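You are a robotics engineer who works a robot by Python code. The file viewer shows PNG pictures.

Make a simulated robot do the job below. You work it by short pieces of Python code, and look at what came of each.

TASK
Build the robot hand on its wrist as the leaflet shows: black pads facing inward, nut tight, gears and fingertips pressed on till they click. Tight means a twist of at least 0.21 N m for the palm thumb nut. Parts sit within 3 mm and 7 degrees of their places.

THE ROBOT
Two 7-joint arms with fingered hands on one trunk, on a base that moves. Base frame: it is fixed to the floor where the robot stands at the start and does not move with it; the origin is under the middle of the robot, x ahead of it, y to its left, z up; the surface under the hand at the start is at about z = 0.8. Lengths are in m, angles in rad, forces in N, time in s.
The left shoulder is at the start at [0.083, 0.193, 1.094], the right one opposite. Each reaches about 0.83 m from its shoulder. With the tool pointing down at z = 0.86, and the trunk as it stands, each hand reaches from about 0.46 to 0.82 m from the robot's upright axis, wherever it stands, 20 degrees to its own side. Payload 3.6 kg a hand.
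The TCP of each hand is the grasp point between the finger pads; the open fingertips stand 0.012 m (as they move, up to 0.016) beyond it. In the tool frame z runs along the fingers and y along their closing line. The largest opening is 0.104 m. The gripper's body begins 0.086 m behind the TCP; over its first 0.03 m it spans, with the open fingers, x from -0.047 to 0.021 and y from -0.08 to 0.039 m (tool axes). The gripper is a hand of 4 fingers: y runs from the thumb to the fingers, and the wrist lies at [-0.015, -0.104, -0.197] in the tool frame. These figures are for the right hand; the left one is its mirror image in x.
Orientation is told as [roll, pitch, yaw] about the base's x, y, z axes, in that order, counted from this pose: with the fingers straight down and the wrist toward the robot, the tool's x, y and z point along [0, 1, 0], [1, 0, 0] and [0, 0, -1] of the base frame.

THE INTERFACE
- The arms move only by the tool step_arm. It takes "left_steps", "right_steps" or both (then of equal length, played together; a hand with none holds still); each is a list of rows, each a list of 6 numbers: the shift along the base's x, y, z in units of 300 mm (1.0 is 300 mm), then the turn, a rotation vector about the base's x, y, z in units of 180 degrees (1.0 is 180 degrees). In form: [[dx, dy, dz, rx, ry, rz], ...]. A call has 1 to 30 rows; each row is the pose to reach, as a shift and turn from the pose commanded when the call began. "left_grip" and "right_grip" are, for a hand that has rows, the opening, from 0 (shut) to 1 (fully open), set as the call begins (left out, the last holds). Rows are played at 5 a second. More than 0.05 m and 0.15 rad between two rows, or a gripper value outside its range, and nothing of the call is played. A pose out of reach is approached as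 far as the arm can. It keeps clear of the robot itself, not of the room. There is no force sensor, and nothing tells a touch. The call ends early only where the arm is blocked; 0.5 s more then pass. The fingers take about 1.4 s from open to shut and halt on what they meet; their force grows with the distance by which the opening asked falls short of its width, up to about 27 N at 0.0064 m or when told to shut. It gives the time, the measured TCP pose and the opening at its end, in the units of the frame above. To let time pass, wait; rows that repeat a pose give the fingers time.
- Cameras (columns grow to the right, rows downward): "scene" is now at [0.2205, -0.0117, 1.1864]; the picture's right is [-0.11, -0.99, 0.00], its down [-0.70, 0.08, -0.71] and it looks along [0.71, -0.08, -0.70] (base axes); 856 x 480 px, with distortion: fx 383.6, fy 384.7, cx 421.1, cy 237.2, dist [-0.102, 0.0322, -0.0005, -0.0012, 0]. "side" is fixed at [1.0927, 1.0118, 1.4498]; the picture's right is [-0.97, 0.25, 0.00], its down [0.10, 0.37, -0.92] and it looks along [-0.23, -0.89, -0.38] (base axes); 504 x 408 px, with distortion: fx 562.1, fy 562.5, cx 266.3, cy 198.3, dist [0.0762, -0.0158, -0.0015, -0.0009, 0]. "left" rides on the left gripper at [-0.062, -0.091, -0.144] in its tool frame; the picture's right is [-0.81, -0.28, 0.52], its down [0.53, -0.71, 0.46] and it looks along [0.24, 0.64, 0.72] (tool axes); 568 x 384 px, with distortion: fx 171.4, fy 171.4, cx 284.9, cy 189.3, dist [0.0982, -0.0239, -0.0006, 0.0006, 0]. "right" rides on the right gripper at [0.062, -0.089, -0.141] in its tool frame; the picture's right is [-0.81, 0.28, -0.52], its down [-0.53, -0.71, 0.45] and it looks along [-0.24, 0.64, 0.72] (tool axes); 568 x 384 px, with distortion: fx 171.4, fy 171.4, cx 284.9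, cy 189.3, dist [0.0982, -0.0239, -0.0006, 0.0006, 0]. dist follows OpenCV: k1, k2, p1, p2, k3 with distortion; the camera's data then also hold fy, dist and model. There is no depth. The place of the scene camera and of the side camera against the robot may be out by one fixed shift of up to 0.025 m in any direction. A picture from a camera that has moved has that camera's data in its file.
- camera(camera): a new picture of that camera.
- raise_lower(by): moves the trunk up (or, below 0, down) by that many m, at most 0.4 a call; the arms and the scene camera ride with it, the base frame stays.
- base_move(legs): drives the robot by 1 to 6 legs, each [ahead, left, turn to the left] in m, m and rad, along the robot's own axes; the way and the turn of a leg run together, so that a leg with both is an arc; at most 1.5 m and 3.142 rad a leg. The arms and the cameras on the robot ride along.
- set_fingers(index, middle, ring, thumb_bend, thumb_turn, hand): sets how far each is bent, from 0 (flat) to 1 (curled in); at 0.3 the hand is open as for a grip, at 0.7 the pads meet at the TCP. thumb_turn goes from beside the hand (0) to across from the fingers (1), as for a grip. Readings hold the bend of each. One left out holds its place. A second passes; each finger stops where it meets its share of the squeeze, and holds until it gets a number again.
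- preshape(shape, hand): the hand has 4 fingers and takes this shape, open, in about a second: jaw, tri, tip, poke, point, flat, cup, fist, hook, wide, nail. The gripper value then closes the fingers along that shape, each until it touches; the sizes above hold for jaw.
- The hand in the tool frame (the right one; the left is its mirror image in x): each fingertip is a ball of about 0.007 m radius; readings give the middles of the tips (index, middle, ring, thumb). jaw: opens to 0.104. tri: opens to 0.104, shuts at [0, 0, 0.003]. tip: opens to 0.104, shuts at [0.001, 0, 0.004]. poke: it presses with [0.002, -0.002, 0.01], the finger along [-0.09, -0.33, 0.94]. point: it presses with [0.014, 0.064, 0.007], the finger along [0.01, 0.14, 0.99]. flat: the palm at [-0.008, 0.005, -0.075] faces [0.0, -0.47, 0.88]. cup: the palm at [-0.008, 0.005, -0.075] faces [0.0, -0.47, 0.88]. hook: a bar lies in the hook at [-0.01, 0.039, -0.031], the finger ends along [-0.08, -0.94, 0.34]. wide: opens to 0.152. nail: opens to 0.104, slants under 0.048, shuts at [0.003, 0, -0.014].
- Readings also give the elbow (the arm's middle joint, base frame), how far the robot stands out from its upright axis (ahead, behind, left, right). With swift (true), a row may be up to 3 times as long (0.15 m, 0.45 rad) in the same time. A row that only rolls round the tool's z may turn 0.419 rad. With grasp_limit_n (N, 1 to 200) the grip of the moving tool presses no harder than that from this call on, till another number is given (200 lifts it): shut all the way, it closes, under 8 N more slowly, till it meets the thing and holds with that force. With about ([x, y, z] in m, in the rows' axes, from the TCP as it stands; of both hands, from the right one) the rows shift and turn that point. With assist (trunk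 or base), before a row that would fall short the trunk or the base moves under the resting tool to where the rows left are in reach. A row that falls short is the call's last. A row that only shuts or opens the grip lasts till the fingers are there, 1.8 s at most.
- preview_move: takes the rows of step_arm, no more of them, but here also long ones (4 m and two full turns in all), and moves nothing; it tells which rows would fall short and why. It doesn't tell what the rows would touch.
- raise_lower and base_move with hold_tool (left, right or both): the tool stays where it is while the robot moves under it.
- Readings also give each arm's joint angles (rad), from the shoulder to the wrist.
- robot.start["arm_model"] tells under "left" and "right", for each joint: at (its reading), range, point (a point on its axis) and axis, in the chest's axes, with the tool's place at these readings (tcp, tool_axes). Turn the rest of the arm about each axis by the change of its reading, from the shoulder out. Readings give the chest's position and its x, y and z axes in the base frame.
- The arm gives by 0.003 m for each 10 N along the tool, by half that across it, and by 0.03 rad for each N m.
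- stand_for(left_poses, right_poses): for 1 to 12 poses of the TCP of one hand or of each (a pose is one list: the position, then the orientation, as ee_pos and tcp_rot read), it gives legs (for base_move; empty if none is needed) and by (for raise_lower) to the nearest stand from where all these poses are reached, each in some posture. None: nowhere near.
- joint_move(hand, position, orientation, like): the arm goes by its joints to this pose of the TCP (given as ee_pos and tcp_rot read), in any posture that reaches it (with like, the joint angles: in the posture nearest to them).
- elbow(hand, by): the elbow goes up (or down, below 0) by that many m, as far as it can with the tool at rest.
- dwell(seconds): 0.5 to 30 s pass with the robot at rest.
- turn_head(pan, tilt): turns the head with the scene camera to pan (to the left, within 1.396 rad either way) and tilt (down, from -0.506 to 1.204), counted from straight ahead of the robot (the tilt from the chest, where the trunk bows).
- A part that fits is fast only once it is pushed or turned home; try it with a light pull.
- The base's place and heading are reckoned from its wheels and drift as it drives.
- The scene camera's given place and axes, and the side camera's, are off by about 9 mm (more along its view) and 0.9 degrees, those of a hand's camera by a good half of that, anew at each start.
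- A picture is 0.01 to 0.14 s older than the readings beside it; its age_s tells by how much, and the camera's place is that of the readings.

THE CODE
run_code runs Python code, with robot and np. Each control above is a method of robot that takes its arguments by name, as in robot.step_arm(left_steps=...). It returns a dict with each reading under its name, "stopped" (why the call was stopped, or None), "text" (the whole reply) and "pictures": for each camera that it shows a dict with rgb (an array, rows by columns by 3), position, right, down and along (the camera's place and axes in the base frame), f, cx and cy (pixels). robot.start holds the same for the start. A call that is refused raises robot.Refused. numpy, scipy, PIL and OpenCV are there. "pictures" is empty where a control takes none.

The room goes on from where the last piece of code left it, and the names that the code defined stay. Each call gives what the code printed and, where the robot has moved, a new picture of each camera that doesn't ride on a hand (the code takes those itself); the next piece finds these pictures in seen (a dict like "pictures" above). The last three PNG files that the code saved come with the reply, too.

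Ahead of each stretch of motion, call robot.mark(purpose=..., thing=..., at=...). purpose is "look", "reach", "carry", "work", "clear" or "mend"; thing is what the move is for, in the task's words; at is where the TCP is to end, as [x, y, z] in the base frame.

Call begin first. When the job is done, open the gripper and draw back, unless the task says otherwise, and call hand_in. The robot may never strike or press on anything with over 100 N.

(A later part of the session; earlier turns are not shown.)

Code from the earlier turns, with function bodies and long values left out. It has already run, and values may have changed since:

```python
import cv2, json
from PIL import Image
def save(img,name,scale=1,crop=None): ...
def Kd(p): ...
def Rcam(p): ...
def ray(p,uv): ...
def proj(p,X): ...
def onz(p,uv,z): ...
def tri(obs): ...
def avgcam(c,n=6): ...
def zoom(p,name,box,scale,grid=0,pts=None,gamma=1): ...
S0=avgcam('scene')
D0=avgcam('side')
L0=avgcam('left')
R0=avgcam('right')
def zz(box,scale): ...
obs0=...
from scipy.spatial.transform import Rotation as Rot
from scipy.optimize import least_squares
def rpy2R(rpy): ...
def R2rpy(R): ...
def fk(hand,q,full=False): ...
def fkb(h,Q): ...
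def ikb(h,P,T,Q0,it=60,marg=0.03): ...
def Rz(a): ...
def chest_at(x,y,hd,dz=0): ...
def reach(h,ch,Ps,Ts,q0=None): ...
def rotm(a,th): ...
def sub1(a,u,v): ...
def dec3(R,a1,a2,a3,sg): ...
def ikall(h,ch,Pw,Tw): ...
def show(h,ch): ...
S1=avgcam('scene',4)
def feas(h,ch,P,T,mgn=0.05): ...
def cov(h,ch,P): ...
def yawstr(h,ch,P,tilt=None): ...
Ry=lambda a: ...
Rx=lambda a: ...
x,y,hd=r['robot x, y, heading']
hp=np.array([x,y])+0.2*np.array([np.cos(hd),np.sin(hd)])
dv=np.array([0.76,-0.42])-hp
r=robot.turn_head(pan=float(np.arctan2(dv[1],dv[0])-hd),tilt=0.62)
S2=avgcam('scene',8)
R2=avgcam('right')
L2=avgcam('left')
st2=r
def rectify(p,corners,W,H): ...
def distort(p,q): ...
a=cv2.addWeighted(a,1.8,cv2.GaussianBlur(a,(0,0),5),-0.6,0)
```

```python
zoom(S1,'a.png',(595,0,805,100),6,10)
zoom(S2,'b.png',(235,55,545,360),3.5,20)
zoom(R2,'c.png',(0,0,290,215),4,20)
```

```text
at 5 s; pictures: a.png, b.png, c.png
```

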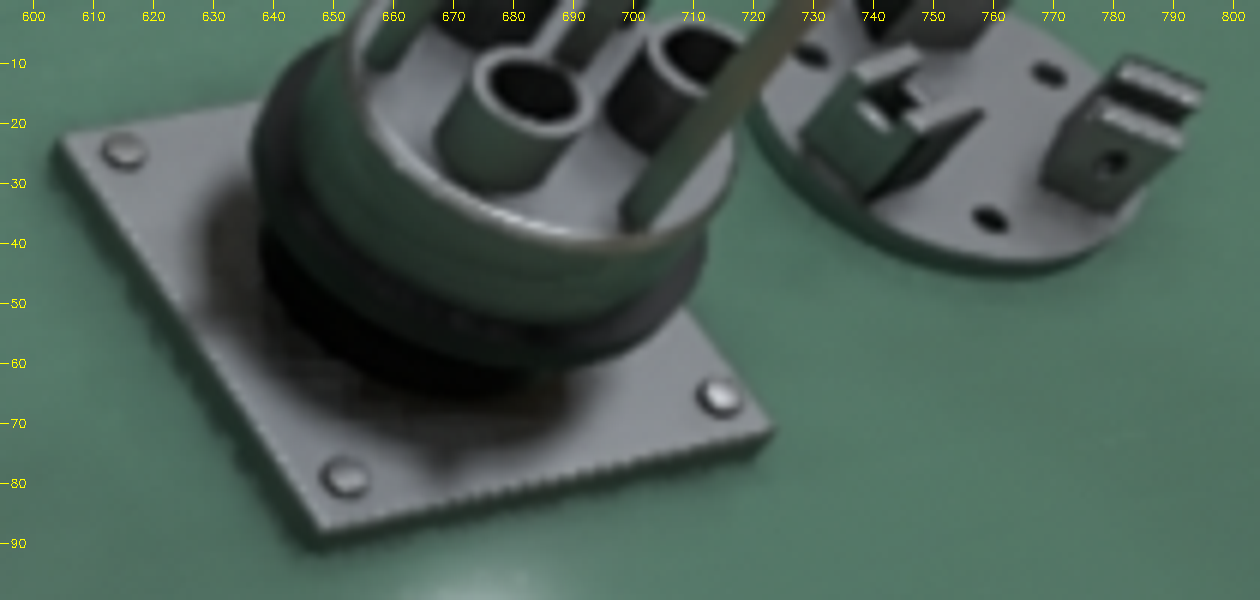

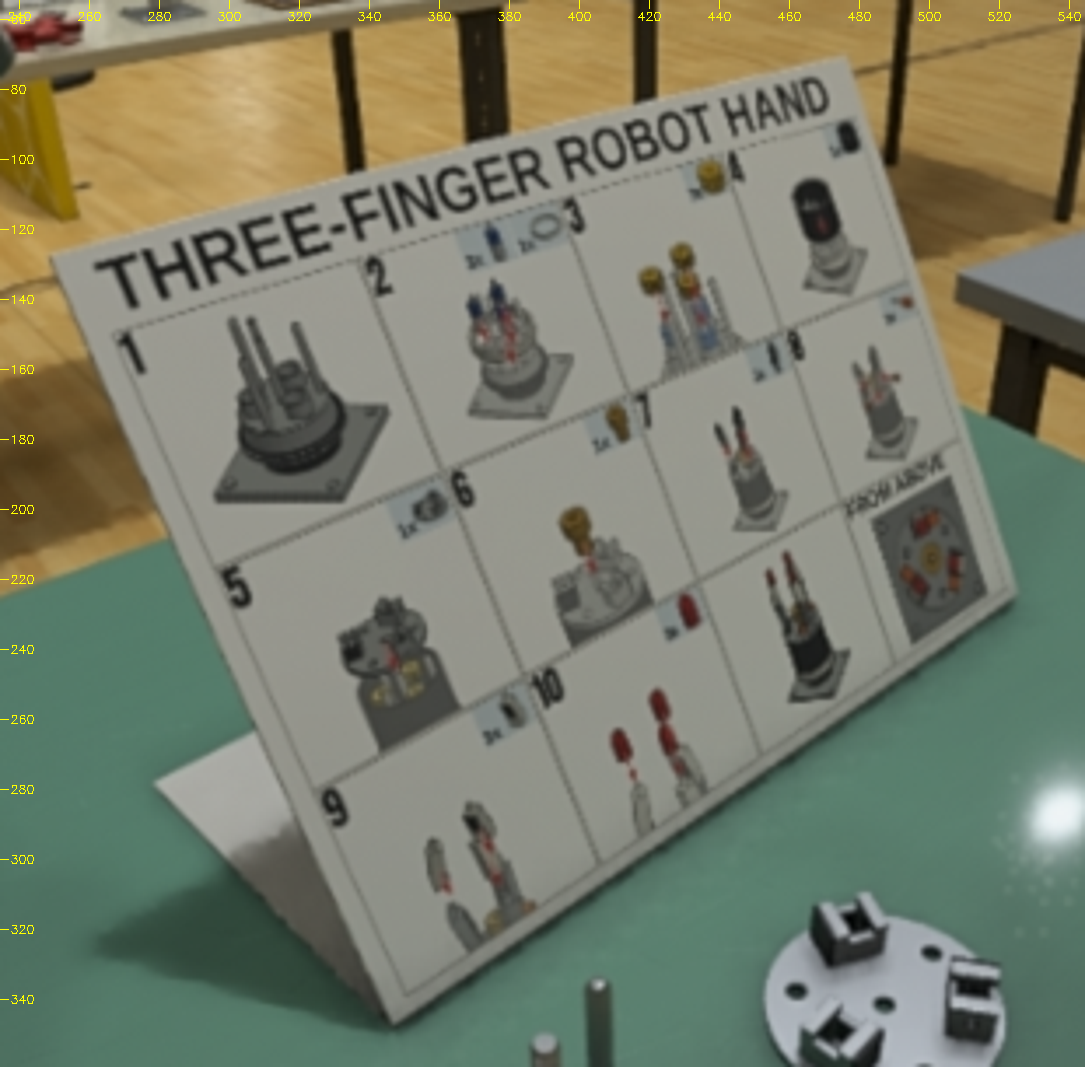

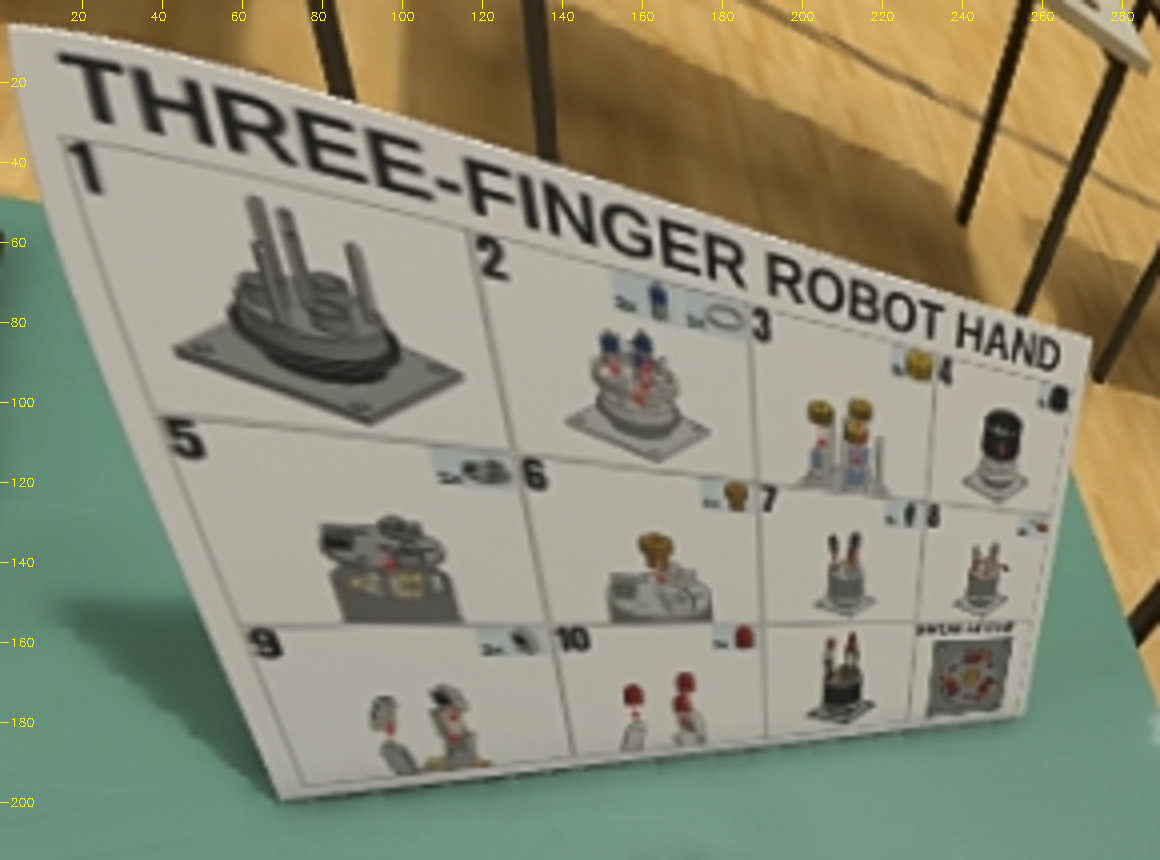

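```python
V={}
def addview(name,p,typ,epoch='B'):
    p=dict(p);p['typ']=typ;p['epoch']=epoch;p['name']=name;V[name]=p;return p
for n,p,t,e in [('S0',S0,'scene','A'),('S1',S1,'scene','A'),('D0',D0,'side','A'),('R0',R0,'right','A'),('L0',L0,'left','A'),('S2',S2,'scene','B'),('R2',R2,'right','B'),('L2',L2,'left','B')]: addview(n,p,t,e)
OBS=[]
def ob(view,f,d_,sig=0.4):
    for k,xy in d_.items(): OBS.append((view,k,f(*xy),sig))
nm={id(S0):'S0',id(D0):'D0',id(R0):'R0',id(L0):'L0'}
for k,o in obs0.items():
    for p,uv in o:
        if k=='stud' and p is S0: continue
        OBS.append((nm[id(p)],k,uv,0.5))
ob('S0',zz((535,150),7),dict(phB=(989,312),phC=(987,454),scL=(136,492),scR=(788,662),scN=(437,803),sA=(513,428),sB=(468,293),sC=(662,372)))
ob('R0',zz((230,220),10),dict(ph0=(790,484),phA=(737,385),phB=(868,478),phC=(768,592)))
ob('S2',zz((320,300),6),dict(ph0=(1006,252),phA=(855,229),phB=(1087,164),phC=(1076,373),plateL=(24,693),plateR=(908,789),scL=(90,692),scR=(831,776),rodL=(207,404),rodF=(516,218),rodN=(563,531),stud=(424,320),sA=(382,690),sB=(362,470),sC=(583,552)))
ob('R2',zz((0,205),6),dict(ph0=(1025,181),phA=(950,128),phB=(1124,148),phC=(992,270),plateF=(630,133),plateR=(618,508),scL=(52,240),scR=(565,485),scF=(583,166),rodF=(341,186),rodN=(91,459),sB=(243,245),sC=(352,363)))
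ob('L2',zz((395,165),7),dict(ph0=(438,199),phB=(439,103),phA=(300,239),phC=(588,260),plateF=(158,453),plateR=(770,636),plateN=(678,1130),plateL=(49,818),scR=(703,654),scN=(622,1051),scF=(189,493),rodL=(295,755),rodF=(365,501),rodN=(706,757),stud=(456,655)))
ob('S1',zz((595,0),6),dict(phA=(811,54),phB=(1049,74),phC=(989,219),plateL=(58,140),plateN=(320,533),plateR=(776,427),scL=(124,150),scR=(718,396),scN=(346,476),sA=(531,90)))
ob('S2',zz((235,55),3.5),dict(leafTL=(50,257),leafTR=(846,57),leafBR=(1017,594),leafNL=(393,1023)),0.6)
ob('R2',zz((0,0),4),dict(leafTL=(8,25),leafTR=(1091,338),leafBR=(1025,714),leafNL=(282,800)),0.6)
ob('L2',zz((0,0),2),dict(leafTR=(678,70),leafBR=(823,213),leafNL=(752,470)),0.8)
ob('S2',zz((0,235),5.5),dict(nut=(380,907),gearC=(625,497),m1=(1022,262),m2=(963,152),m3=(917,53),trayNR=(1217,400),pin1=(383,604),pin2=(365,455),pin3=(350,328)))
ob('L2',zz((205,230),7),dict(nut=(563,738),gearC=(432,383),gearB=(220,638),gearA=(131,643),trayNL=(358,990),trayFL=(77,610),trayNR=(681,133),pin1=(385,541),pin2=(290,451),pin3=(210,375)))
ob('S0',zz((265,75),6),dict(pin1=(536,433),pin2=(476,340),pin3=(422,257)))
ob('R0',zz((130,85),9),dict(pin1=(580,508),pin2=(622,388),pin3=(659,285)))
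ob('L0',zz((290,95),9),dict(pin1=(508,486),pin2=(388,432),pin3=(287,386)))
ob('D0',zz((160,160),4.5),dict(pin1=(536,582),pin2=(428,622),pin3=(314,664)))
from scipy.sparse import lil_matrix
CAL={'scene':np.zeros(6),'left':np.zeros(6),'right':np.zeros(6),'side':np.zeros(6),'shift':np.zeros(3),'epochA':np.zeros(3)}
LM={};VN={}
def corrected(p,cal=None,vn=None):
    cal=CAL if cal is None else cal
    c=cal[p['typ']]
    if vn is None: vn=VN.get(p.get('name'),np.zeros(6))
    R=Rcam(p);pos=p['position']+c[:3]@R+vn[:3];R=Rot.from_rotvec(c[3:]+vn[3:]).as_matrix()@R
    if p['typ']=='scene':
        hd=0 if p['epoch']=='A' else -0.412
        pos=pos+Rz(hd)@cal['shift']
    if p['epoch']=='A' and p['typ']!='side':
        e=cal['epochA'];pos=Rz(e[2])@pos+[e[0],e[1],0];R=R@Rz(e[2]).T
    q=dict(p);q['position']=pos;q['right'],q['down'],q['along']=R;q['R']=R;return q
def pj(q,X):
    Xc=(np.asarray(X)-q['position'])@q['R'].T
    return distort(q,Xc[...,:2]/Xc[...,2:])
PRI={'scene':[.005,.005,.008,.01,.01,.01],'left':[.003,.003,.004,.006,.006,.006],'right':[.003,.003,.004,.006,.006,.006],'side':[.02,.02,.02,.012,.012,.012],'shift':[.012]*3,'epochA':[.01,.01,.02]}
VPRI=np.array([.0005]*3+[.002]*3)
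def BA(verbose=True):
    cnt={}
    for v,k,uv,sg in OBS: cnt.setdefault(k,[]).append((corrected(V[v]),uv))
    keys=[k for k in cnt if len(cnt[k])>1]
    for k in keys:
        if k not in LM: LM[k]=tri(cnt[k])[0]
    views=sorted({o[0] for o in OBS});ck=list(CAL)
    x0=np.concatenate([CAL[k] for k in ck]+[VN.get(v,np.zeros(6)) for v in views]+[LM[k] for k in keys])
    nc=sum(len(CAL[k]) for k in ck);nv=6*len(views)
    pri=np.concatenate([PRI[k] for k in ck]+[VPRI]*len(views))
    G={v:[o for o in OBS if o[0]==v and o[1] in keys] for v in views}
    G={v:(np.array([keys.index(o[1]) for o in g]),np.array([o[2] for o in g]),np.array([o[3] for o in g])) for v,g in G.items()}
    def unpack(x):
        cal={};i=0
        for k in ck: cal[k]=x[i:i+len(CAL[k])];i+=len(CAL[k])
        return cal,x[nc:nc+nv].reshape(-1,6),x[nc+nv:].reshape(-1,3)
    def f(x):
        cal,vn,X=unpack(x);out=[]
        for j,v in enumerate(views):
            ii,uv,sg=G[v];e=(pj(corrected(V[v],cal,vn[j]),X[ii])-uv)/sg[:,None]
            n=np.linalg.norm(e,axis=1,keepdims=True);out.append((e/(1+(n/2.5)**2)**0.25).ravel())
        return np.concatenate(out+[x[:nc+nv]/pri])
    sol=least_squares(f,x0,x_scale=1e-3,method='lm')
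    cal,vn,X=unpack(sol.x);CAL.update(cal)
    for j,v in enumerate(views): VN[v]=vn[j]
    for j,k in enumerate(keys): LM[k]=X[j]
    sd=np.sqrt(np.diag(np.linalg.inv(sol.jac.T@sol.jac)));csd,_,Xsd=unpack(sd)
    if verbose:
        for k in ck: print(k,CAL[k],'+-',csd[k])
        for v in views:
            ii,uv,sg=G[v];e=np.linalg.norm(pj(corrected(V[v]),X[ii])-uv,axis=1)
            print(v,'rms %.2f'%np.sqrt((e**2).mean()),VN[v],[(keys[i],round(a,1)) for i,a in zip(ii,e) if a>1.0])
    return dict(zip(keys,Xsd))
sd=BA()
for k in LM: print(k,LM[k],(sd[k]*1000).round(1))
```

```text
scene [ 0.0024 -0.0014 -0.0001  0.0001 -0.0108 -0.005 ] +- [0.0042 0.0031 0.003  0.0035 0.0031 0.0029]
left [ 0.0013 -0.002   0.0083  0.0073  0.0091  0.005 ] +- [0.0024 0.0023 0.0028 0.0032 0.0037 0.003 ]
right [-0.0007  0.0021 -0.0091  0.0045  0.0004 -0.0059] +- [0.0025 0.0023 0.0028 0.0036 0.0034 0.0032]
side [-0.0072 -0.0054 -0.0207 -0.0026  0.0111 -0.0048] +- [0.0068 0.008  0.0144 0.0049 0.0044 0.0054]
shift [ 0.0082 -0.0005  0.0076] +- [0.0044 0.0047 0.0042]
epochA [-0.0033 -0.0063  0.0094] +- [0.0023 0.0038 0.0022]
D0 rms 0.34 [ 0.      0.      0.     -0.0001  0.0003 -0.0001] []
L0 rms 0.24 [ 0.      0.0001 -0.0001  0.001   0.0009 -0.0006] []
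L2 rms 0.42 [ 0.     -0.0002 -0.     -0.0002  0.0001  0.0012] [('leafNL', 1.6)]
R0 rms 0.32 [ 0.0001  0.      0.     -0.0009 -0.0002 -0.0008] []
R2 rms 0.37 [-0.0002  0.0001  0.0001  0.0014  0.0003  0.0001] [('sB', 1.0)]
S0 rms 0.40 [-0.0002 -0.0001 -0.0002  0.0006 -0.0004 -0.0006] [('sC', 1.4)]
S1 rms 0.19 [ 0.0001 -0.0001  0.0001 -0.001  -0.0004 -0.0001] []
S2 rms 0.20 [0.0002 0.0001 0.0001 0.0004 0.0004 0.0005] []
nut [0.7419 0.0098 0.8288] [3.7 4.3 5.4]
gearA [0.9025 0.1671 0.8164] [5.  5.7 5.6]
gearB [0.871  0.1272 0.8159] [4.7 5.3 5.6]
gearC [ 0.8665 -0.0044  0.8169] [4.5 4.3 5.6]
trayNL [0.7535 0.1323 0.8016] [4.  5.3 5.7]
trayFL [0.9427 0.1988 0.8028] [5.3 6.  5.8]
trayNR [ 0.8518 -0.1502  0.814 ] [4.5 3.3 5.7]
m1 [ 0.8817 -0.1111  0.8502] [4.6 3.5 5.3]
m2 [ 0.9381 -0.0907  0.8504] [5.  3.7 5.3]
m3 [ 0.9957 -0.0713  0.8506] [5.5 3.9 5.4]
plateL [ 0.6404 -0.2596  0.8018] [3.1 2.6 5.6]
plateN [ 0.5268 -0.2929  0.8019] [2.9 2.5 5.6]
plateR [ 0.5612 -0.4065  0.803 ] [2.9 2.6 5.7]
rodL [ 0.6082 -0.2997  0.9152] [2.8 2.4 4.7]
rodN [ 0.5678 -0.3425  0.9148] [2.7 2.4 4.7]
rodF [ 0.6252 -0.3564  0.915 ] [2.8 2.4 4.7]
stud [ 0.6003 -0.3327  0.9291] [2.8 2.4 4.6]
leafNL [ 0.7271 -0.3079  0.7997] [3.5 2.6 5.7]
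phB [ 0.6788 -0.5157  0.8025] [3.4 3.1 5.8]
phC [ 0.6294 -0.4829  0.8022] [3.1 2.9 5.8]
scL [ 0.634  -0.2716  0.8053] [3.1 2.6 5.6]
scR [ 0.5677 -0.3938  0.8051] [2.9 2.5 5.7]
scN [ 0.5397 -0.3003  0.8046] [2.9 2.5 5.6]
sA [ 0.5827 -0.3161  0.8635] [2.9 2.5 5.1]
sB [ 0.6239 -0.3263  0.8624] [3.  2.4 5.1]
sC [ 0.5947 -0.356   0.8623] [2.9 2.4 5.1]
ph0 [ 0.6634 -0.485   0.8029] [3.3 2.9 5.8]
phA [ 0.6826 -0.4568  0.8026] [3.3 2.8 5.8]
plateF [ 0.6742 -0.3727  0.8039] [3.3 2.5 6.1]
scF [ 0.6621 -0.3659  0.8052] [3.2 2.5 6. ]
leafTL [ 0.8654 -0.251   1.0611] [4.5 2.8 3.8]
leafTR [ 1.0206 -0.6402  1.0634] [7.2 4.7 4.2]
leafBR [ 0.8846 -0.6985  0.8023] [6.  5.5 7. ]
pin1 [0.831  0.033  0.8323] [4.3 4.5 5.4]
pin2 [0.8882 0.0533 0.8327] [4.7 4.7 5.4]
pin3 [0.9449 0.0733 0.8328] [5.1 4.9 5.5]
at 5 s; pictures: none, as the robot has not moved
```

```python
ST={'r':st2}
def upd(r):
    if 'left_ee_pos' in r: ST['r']=r
    return r
def pose(h,r=None):
    r=ST['r'] if r is None else r
    return np.array(r[h+'_ee_pos']),rpy2R(r[h+'_tcp_rot'])
def chest(r=None):
    r=ST['r'] if r is None else r
    return np.array(r['chest position']),np.array(r['chest axes']).T
CMD={h:pose(h) for h in ['left','right']}
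def Tyaw(deg,ty=0,tx=0): return rpy2R([0,0,np.radians(deg)])@Ry(np.radians(ty))@Rx(np.radians(tx))
from scipy.interpolate import CubicSpline,PchipInterpolator
from scipy.spatial.transform import Slerp
def path(start,wps,v=0.04,w=0.125,smooth=0.03,nmin=1,n=None,ease=True):
    """poses along waypoints with rounded corners; v,w = largest step per row"""
    P=np.array([start[0]]+[np.asarray(p,float) for p,R in wps]);Rs=Rot.from_matrix([start[1]]+[R for p,R in wps])
    c=np.maximum(np.linalg.norm(np.diff(P,axis=0),axis=1)/v,(Rs[1:]*Rs[:-1].inv()).magnitude()/w)+1e-6
    s=np.r_[0,np.cumsum(c)];sl=Slerp(s,Rs)
    N=max(nmin,int(np.ceil(s[-1]+(1 if ease and s[-1]>2 else 0)))) if n is None else n
    wt=np.ones(N)
    if ease and N>=4: wt[0]=wt[-1]=0.5
    t=np.clip(np.cumsum(wt)/wt.sum()*s[-1],0,s[-1])
    def at(tt):
        p=np.array([np.interp(tt,s,P[:,k]) for k in range(3)])
        for i in range(1,len(P)-1):
            li=np.linalg.norm(P[i]-P[i-1]);lo=np.linalg.norm(P[i+1]-P[i])
            if li<1e-6 or lo<1e-6: continue
            a=c[i-1]*min(0.45,smooth/li);b=c[i]*min(0.45,smooth/lo)
            if s[i]-a<tt<s[i]+b:
                u=(tt-s[i]+a)/(a+b);A=P[i]+(P[i-1]-P[i])*a/c[i-1];B=P[i]+(P[i+1]-P[i])*b/c[i]
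                p=(1-u)**2*A+2*u*(1-u)*P[i]+u*u*B
        return p
    return [(at(tt),sl(tt).as_matrix()) for tt in t]
def rows(h,poses,start=None):
    p0,R0_=CMD[h] if start is None else start
    return [list(map(float,np.r_[(p-p0)/0.3,Rot.from_matrix(R@R0_.T).as_rotvec()/np.pi])) for p,R in poses]
LOG=[]
def play(left=None,right=None,quiet=False,**kw):
    D={h:list(ps) for h,ps in (('left',left),('right',right)) if ps is not None}
    N=max(len(p) for p in D.values())
    for h in D: D[h]+= [D[h][-1]]*(N-len(D[h]))
    nch=int(np.ceil(N/30));per=int(np.ceil(N/nch))
    for i in range(0,N,per):
        r=robot.step_arm(**{h+'_steps':rows(h,D[h][i:i+per]) for h in D},**kw);upd(r)
        for h in D: CMD[h]=D[h][i:i+per][-1]
        LOG.append((dict(CMD),{k:v for k,v in r.items() if k!='pictures'}))
        if r['stopped']:
            print('STOPPED',r['stopped']);print(r['text'][:600])
            for h in D: CMD[h]=pose(h)
            break
    if not quiet:
        for h in D: status(h)
    return r
def status(h):
    r=ST['r'];p,R=pose(h)
    print(h,'t',r['t'],'pos',p,'err mm',((p-CMD[h][0])*1000).round(1),'rot err deg',np.degrees(Rot.from_matrix(R@CMD[h][1].T).as_rotvec()).round(2),'w',r[h+'_grip_width'],'chest',r['chest position'])
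def go(h,wps,grip=None,quiet=False,limit=None,**kw):
    k={}
    if grip is not None: k[h+'_grip']=float(grip)
    if limit is not None: k['grasp_limit_n']=limit
    return play(**{h:path(CMD[h],wps,**kw)},quiet=quiet,**k)
def preview(h,poses):
    if len(poses)>30: poses=[poses[i] for i in np.linspace(0,len(poses)-1,30).round().astype(int)]
    return robot.preview_move(**{h+'_steps':rows(h,poses)})
# camera in tool frame (nominal)
CT={}
for h,p in (('left',L2),('right',R2)):
    P,R=pose(h);CT[h]=(R.T@(p['position']-P),Rcam(p)@R)
print(CT)
WC=np.array([0.6004,-0.333])
C=np.array([0.55,-0.55,1.0]);Tg=np.r_[WC,0.94]
dw=(Tg-C)/np.linalg.norm(Tg-C)
xc=np.array([-0.78,-0.38,1]);dt=xc@CT['right'][1];dt/=np.linalg.norm(dt)
Rb=Rot.align_vectors([dw],[dt])[0].as_matrix()
for a in range(0,360,20):
    R=rotm(dw,np.radians(a))@Rb;P=C-R@CT['right'][0];W=P+R@[-0.015,-0.104,-0.197]
    print(a,P.round(3),'wrist',W.round(3),np.degrees(R2rpy(R)).round(0),feas('right',chest(),P,R),round(np.linalg.norm(P[:2]-WC),3))
```

```text
{'left': (array([-0.063 , -0.0918, -0.1426]), array([[-0.8109, -0.2738,  0.5171],
       [ 0.5321, -0.7128,  0.457 ],
       [ 0.2435,  0.6458,  0.7237]])), 'right': (array([ 0.061 , -0.0897, -0.1413]), array([[-0.8098,  0.2755, -0.5179],
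       [-0.5333, -0.7135,  0.4544],
       [-0.2444,  0.6442,  0.7248]]))}
0 [ 0.469 -0.394  1.026] wrist [ 0.484 -0.616  1.019] [-136.   49.  135.] (True, True) 0.145
20 [ 0.497 -0.391  1.061] wrist [ 0.487 -0.613  1.035] [-124.   32.  138.] (True, True) 0.118
40 [ 0.536 -0.393  1.084] wrist [ 0.496 -0.61   1.05 ] [-113.   16.  137.] (True, True) 0.088
60 [ 0.579 -0.401  1.093] wrist [ 0.508 -0.61   1.061] [-103.   -1.  133.] (True, True) 0.071
80 [ 0.622 -0.413  1.087] wrist [ 0.524 -0.612  1.067] [-91. -16. 126.] (True, True) 0.082
100 [ 0.66  -0.427  1.067] wrist [ 0.541 -0.616  1.068] [-76. -30. 115.] (True, True) 0.111
120 [ 0.687 -0.442  1.035] wrist [ 0.556 -0.621  1.064] [-56. -40.  98.] (True, True) 0.14
140 [ 0.702 -0.457  0.995] wrist [ 0.569 -0.626  1.054] [-31. -43.  76.] (True, True) 0.16
160 [ 0.701 -0.468  0.952] wrist [ 0.577 -0.632  1.04 ] [ -6. -39.  54.] (True, True) 0.168
180 [ 0.685 -0.476  0.91 ] wrist [ 0.58  -0.637  1.024] [ 14. -29.  38.] (True, True) 0.166
200 [ 0.656 -0.479  0.876] wrist [ 0.577 -0.641  1.007] [ 29. -15.  27.] (True, True) 0.156
220 [ 0.618 -0.476  0.853] wrist [ 0.569 -0.643  0.993] [41.  0. 20.] (True, True) 0.144
240 [ 0.574 -0.469  0.843] wrist [ 0.556 -0.643  0.981] [51. 17. 16.] (True, True) 0.138
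260 [ 0.531 -0.457  0.849] wrist [ 0.54  -0.641  0.975] [61. 34. 16.] (True, True) 0.142
280 [ 0.494 -0.443  0.869] wrist [ 0.524 -0.638  0.974] [74. 51. 19.] (True, True) 0.153
300 [ 0.466 -0.428  0.901] wrist [ 0.508 -0.633  0.979] [98. 66. 34.] (True, True) 0.164
320 [ 0.452 -0.413  0.941] wrist [ 0.495 -0.627  0.989] [151.  73.  79.] (True, True) 0.169
340 [ 0.453 -0.402  0.985] wrist [ 0.487 -0.621  1.003] [-159.   65.  122.] (True, True) 0.163
at 5 s; pictures: none, as the robot has not moved
```

```python
CR=np.array([0.55,-0.55,1.0]);Robs=rotm(dw,np.radians(170))@Rb;Pobs=CR-Robs@CT['right'][0]
wl=[([0.80,-0.125,1.06],Tyaw(-25)),([0.8817,-0.1111,0.905],Tyaw(-25))]
pl=path(CMD['left'],wl,smooth=0.08);pr=path(CMD['right'],[(Pobs,Robs)]);n=max(len(pl),len(pr))
pl=path(CMD['left'],wl,smooth=0.08,n=n);pr=path(CMD['right'],[(Pobs,Robs)],n=n)
print(n,preview('left',pl)['text']);print(preview('right',pr)['text'])
robot.mark(purpose='reach',thing='first motor',at=[0.8817,-0.1111,0.905])
upd(robot.turn_head(pan=0.45,tilt=0.85))
r=upd(robot.preshape(shape='tri',hand='left'));print(r['left_fingertips'],r['left_bend'])
r=play(left=pl,right=pr,left_grip=0.36,right_grip=0.1)
print(r['text'])
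NV=[3]
def snap(cams=('scene','left','right'),n=4):
    i=NV[0];NV[0]+=1;out=[]
    for c in cams:
        p=addview({'scene':'S','left':'L','right':'R','side':'D'}[c]+str(i),avgcam(c,n),c);p['st']={k:v for k,v in ST['r'].items() if k!='pictures'};out.append(p)
    print('snap',i);return out
S,L,R=snap()
zoom(L,'a.png',(0,0,568,384),2);zoom(R,'b.png',(0,0,568,384),2)
```

```text
12 every row is in reach
left fingertips at the last pose, as now bent (base frame): [[0.931, -0.141, 0.902], [0.939, -0.126, 0.901], [0.947, -0.111, 0.905], [0.827, -0.086, 0.903]]
right hand would fall short: row 8, 9, 10, 11, 12 (row 8: joint 7 at its end (1 is at the shoulder); short by 0.012 m and 0.087 rad; another posture of the arm reaches the last pose; with assist the robot looks for a place from which the rows are in reach)
right fingertips at the last pose, as now bent (base frame): [[0.724, -0.434, 0.961], [0.737, -0.444, 0.959], [0.749, -0.457, 0.961], [0.66, -0.507, 0.895]]
[[-0.0091, 0.058, 0.0031], [0.0094, 0.0589, 0.0035], [0.0251, -0.0068, -0.0509], [-0.0001, -0.0582, 0.0018]] [0.31, 0.3, 0.92, 0.3, 0.97]
left t 9.5 pos [ 0.83   -0.1192  1.0002] err mm [-51.7  -8.1  95.2] rot err deg [ 0.26 -0.25 -0.21] w 0.0389 chest [0.2276, -0.2066, 1.1068]
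right t 9.5 pos [ 0.6549 -0.5132  1.0124] err mm [-39.7 -40.4  82.1] rot err deg [ -4.59  12.76 -25.36] w 0.0092 chest [0.2276, -0.2066, 1.1068]
t: 9.5
left_ee_pos: [0.83, -0.1192, 1.0002]
left_tcp_rot: [0.006, -0.002, -0.44]
left_grip_width: 0.0389
left_shape: tri
left_bend: [0.55, 0.56, 0.95, 0.54, 1.0]
left_fingertips: [[-0.0093, 0.0259, 0.004], [0.0087, 0.0258, 0.0025], [0.0246, -0.0063, -0.0552], [0.0007, -0.0273, 0.0031]]
left_joint angles: [2.011, 1.119, -1.063, 1.723, 1.236, -1.403, 0.518]
left_elbow: [0.5729, 0.146, 1.0884]
right_ee_pos: [0.6549, -0.5132, 1.0124]
right_tcp_rot: [0.145, -0.372, 0.317]
right_grip_width: 0.0092
right_shape: jaw
right_bend: [0.66, 0.66, 0.66, 0.66, 1.0]
right_fingertips: [[0.0064, 0.0119, 0.0048], [-0.0109, 0.0117, 0.0041], [-0.026, 0.0137, -0.0005], [0.0, -0.0115, 0.0026]]
right_joint angles: [1.983, 0.988, -1.171, 1.841, -1.557, 0.822, -3.018]
right_elbow: [0.2445, -0.6929, 1.0766]
right hand out of reach, approached as far as the arm can: row 8 (row 8: joint 7 at its end (1 is at the shoulder); short by 0.011 m and 0.07 rad)
left joints allow a turn about the tool's z of: [1.745, -2.443]
right joints allow a turn about the tool's z of: [6.283, 0.0]
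trunk travel left (down, up): [-0.325, 0.211]
robot x, y, heading: [0.1675, -0.1783, -0.412]
stands out: [0.647, 0.279, 0.534, 0.512]
chest position: [0.2276, -0.2066, 1.1068]
chest axes: [[0.7702, -0.3346, -0.5429], [0.3984, 0.9172, -0.0001], [0.498, -0.2162, 0.8398]]
head pan, tilt: [0.449, 0.85]
snap 3
at 9 s; pictures: scene, side, a.png, b.png
```

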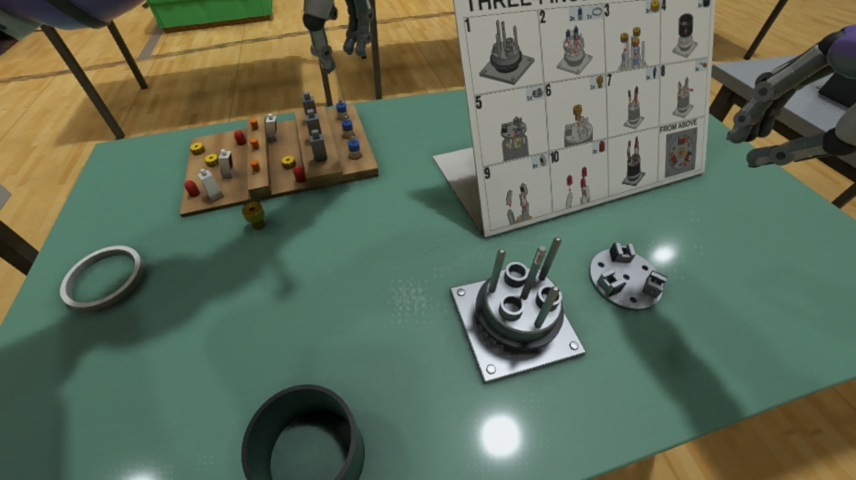

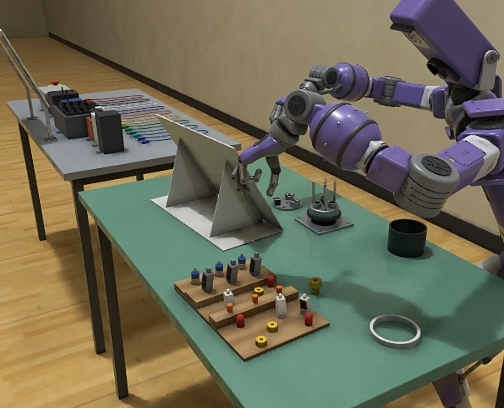

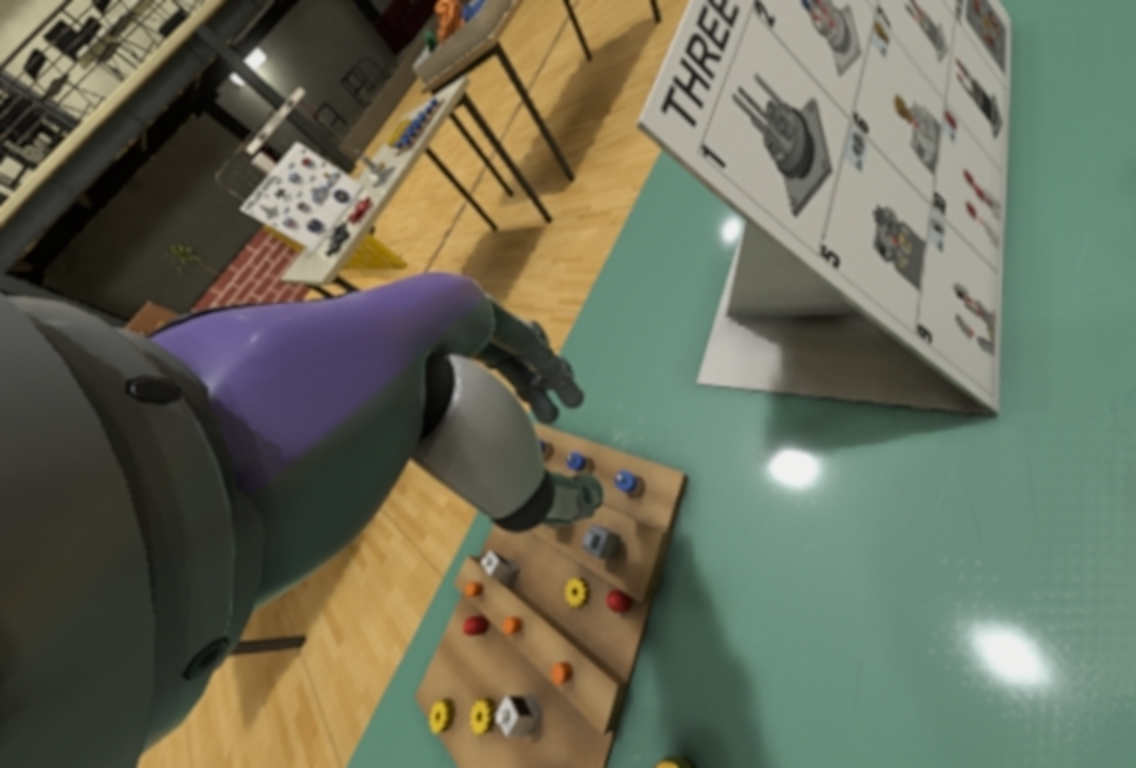

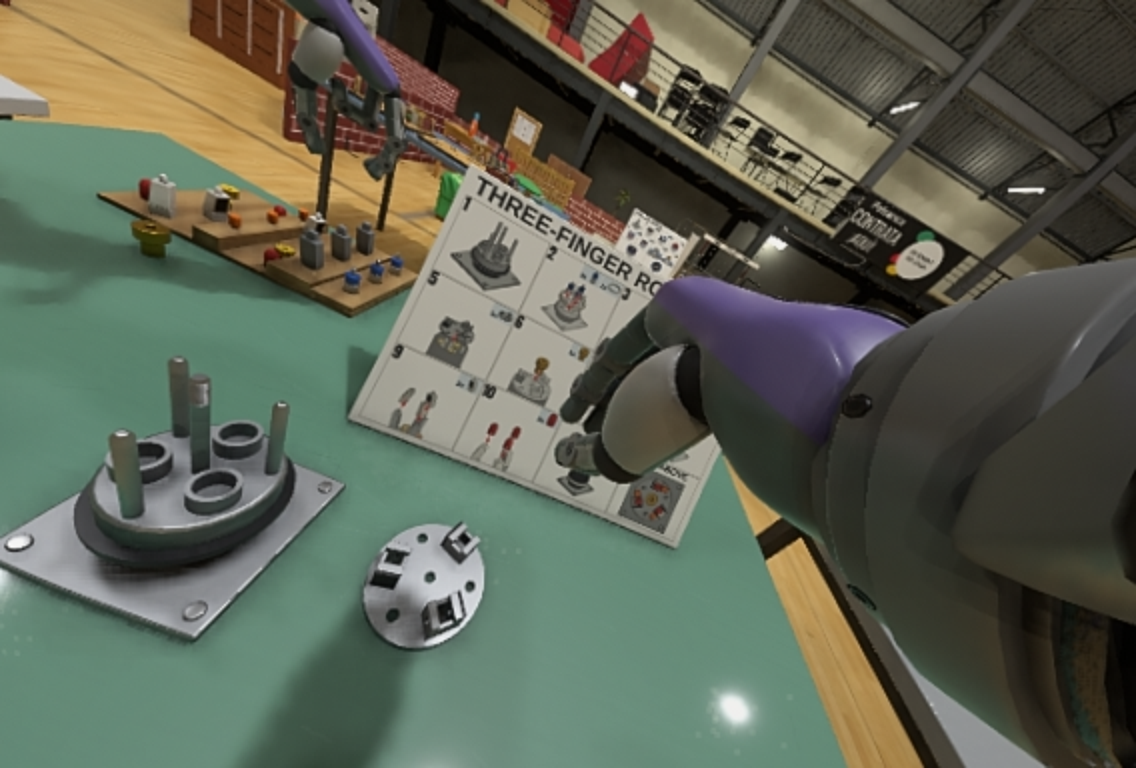

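```python
CMD['left']=pl[7];CMD['right']=pose('right');status('left')
def play(left=None,right=None,quiet=False,check=True,**kw):
    D={h:list(ps) for h,ps in (('left',left),('right',right)) if ps is not None}
    N=max(len(p) for p in D.values())
    for h in D:
        D[h]+= [D[h][-1]]*(N-len(D[h]))
        if check:
            t=preview(h,D[h])['text']
            if not t.startswith('every row is in reach'): raise RuntimeError('not played: '+t)
    nch=int(np.ceil(N/30));per=int(np.ceil(N/nch))
    for i in range(0,N,per):
        r=robot.step_arm(**{h+'_steps':rows(h,D[h][i:i+per]) for h in D},**kw);upd(r)
        for h in D: CMD[h]=D[h][i:i+per][-1]
        LOG.append((dict(CMD),{k:v for k,v in r.items() if k!='pictures'}))
        odd=[l for l in r['text'].split('\n') if l.split(':')[0] not in r or 'out of reach' in l]
        if odd and not quiet: print(odd)
        if r['stopped'] or 'out of reach' in r['text']:
            for h in D: status(h)
            for h in D: CMD[h]=pose(h)
            raise RuntimeError('STOPPED %s %s'%(r['stopped'],odd))
    if not quiet:
        for h in D: status(h)
    return r
def tips(h,r=None):
    r=ST['r'] if r is None else r
    P,R=pose(h,r);return np.array(r[h+'_fingertips'])@R.T+P
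def ballpts(q,c,r,n=24):
    v=c-q['position'];v/=np.linalg.norm(v);a=np.cross(v,[0,0,1.]);a/=np.linalg.norm(a);b=np.cross(v,a);t=np.linspace(0,2*np.pi,n,endpoint=False)
    return c+r*(np.cos(t)[:,None]*a+np.sin(t)[:,None]*b)
def tipover(p,h='left'):
    q=corrected(p);return np.vstack([pj(q,ballpts(q,c,0.007)) for c in tips(h,p['st'])])
zoom(S,'a.png',(170,0,400,230),5.5,10,pts=tipover(S),gamma=0.7)
zoom(L,'b.png',(200,140,350,384),5,10,pts=tipover(L),gamma=0.7)
zoom(R,'c.png',(40,0,220,165),7,10,pts=tipover(R),gamma=0.7)
```

```text
left t 9.5 pos [ 0.83   -0.1192  1.0002] err mm [-1.5  0.6  0.2] rot err deg [ 0.26 -0.25 -0.21] w 0.0389 chest [0.2276, -0.2066, 1.1068]
at 9 s; pictures: a.png, b.png, c.png
```

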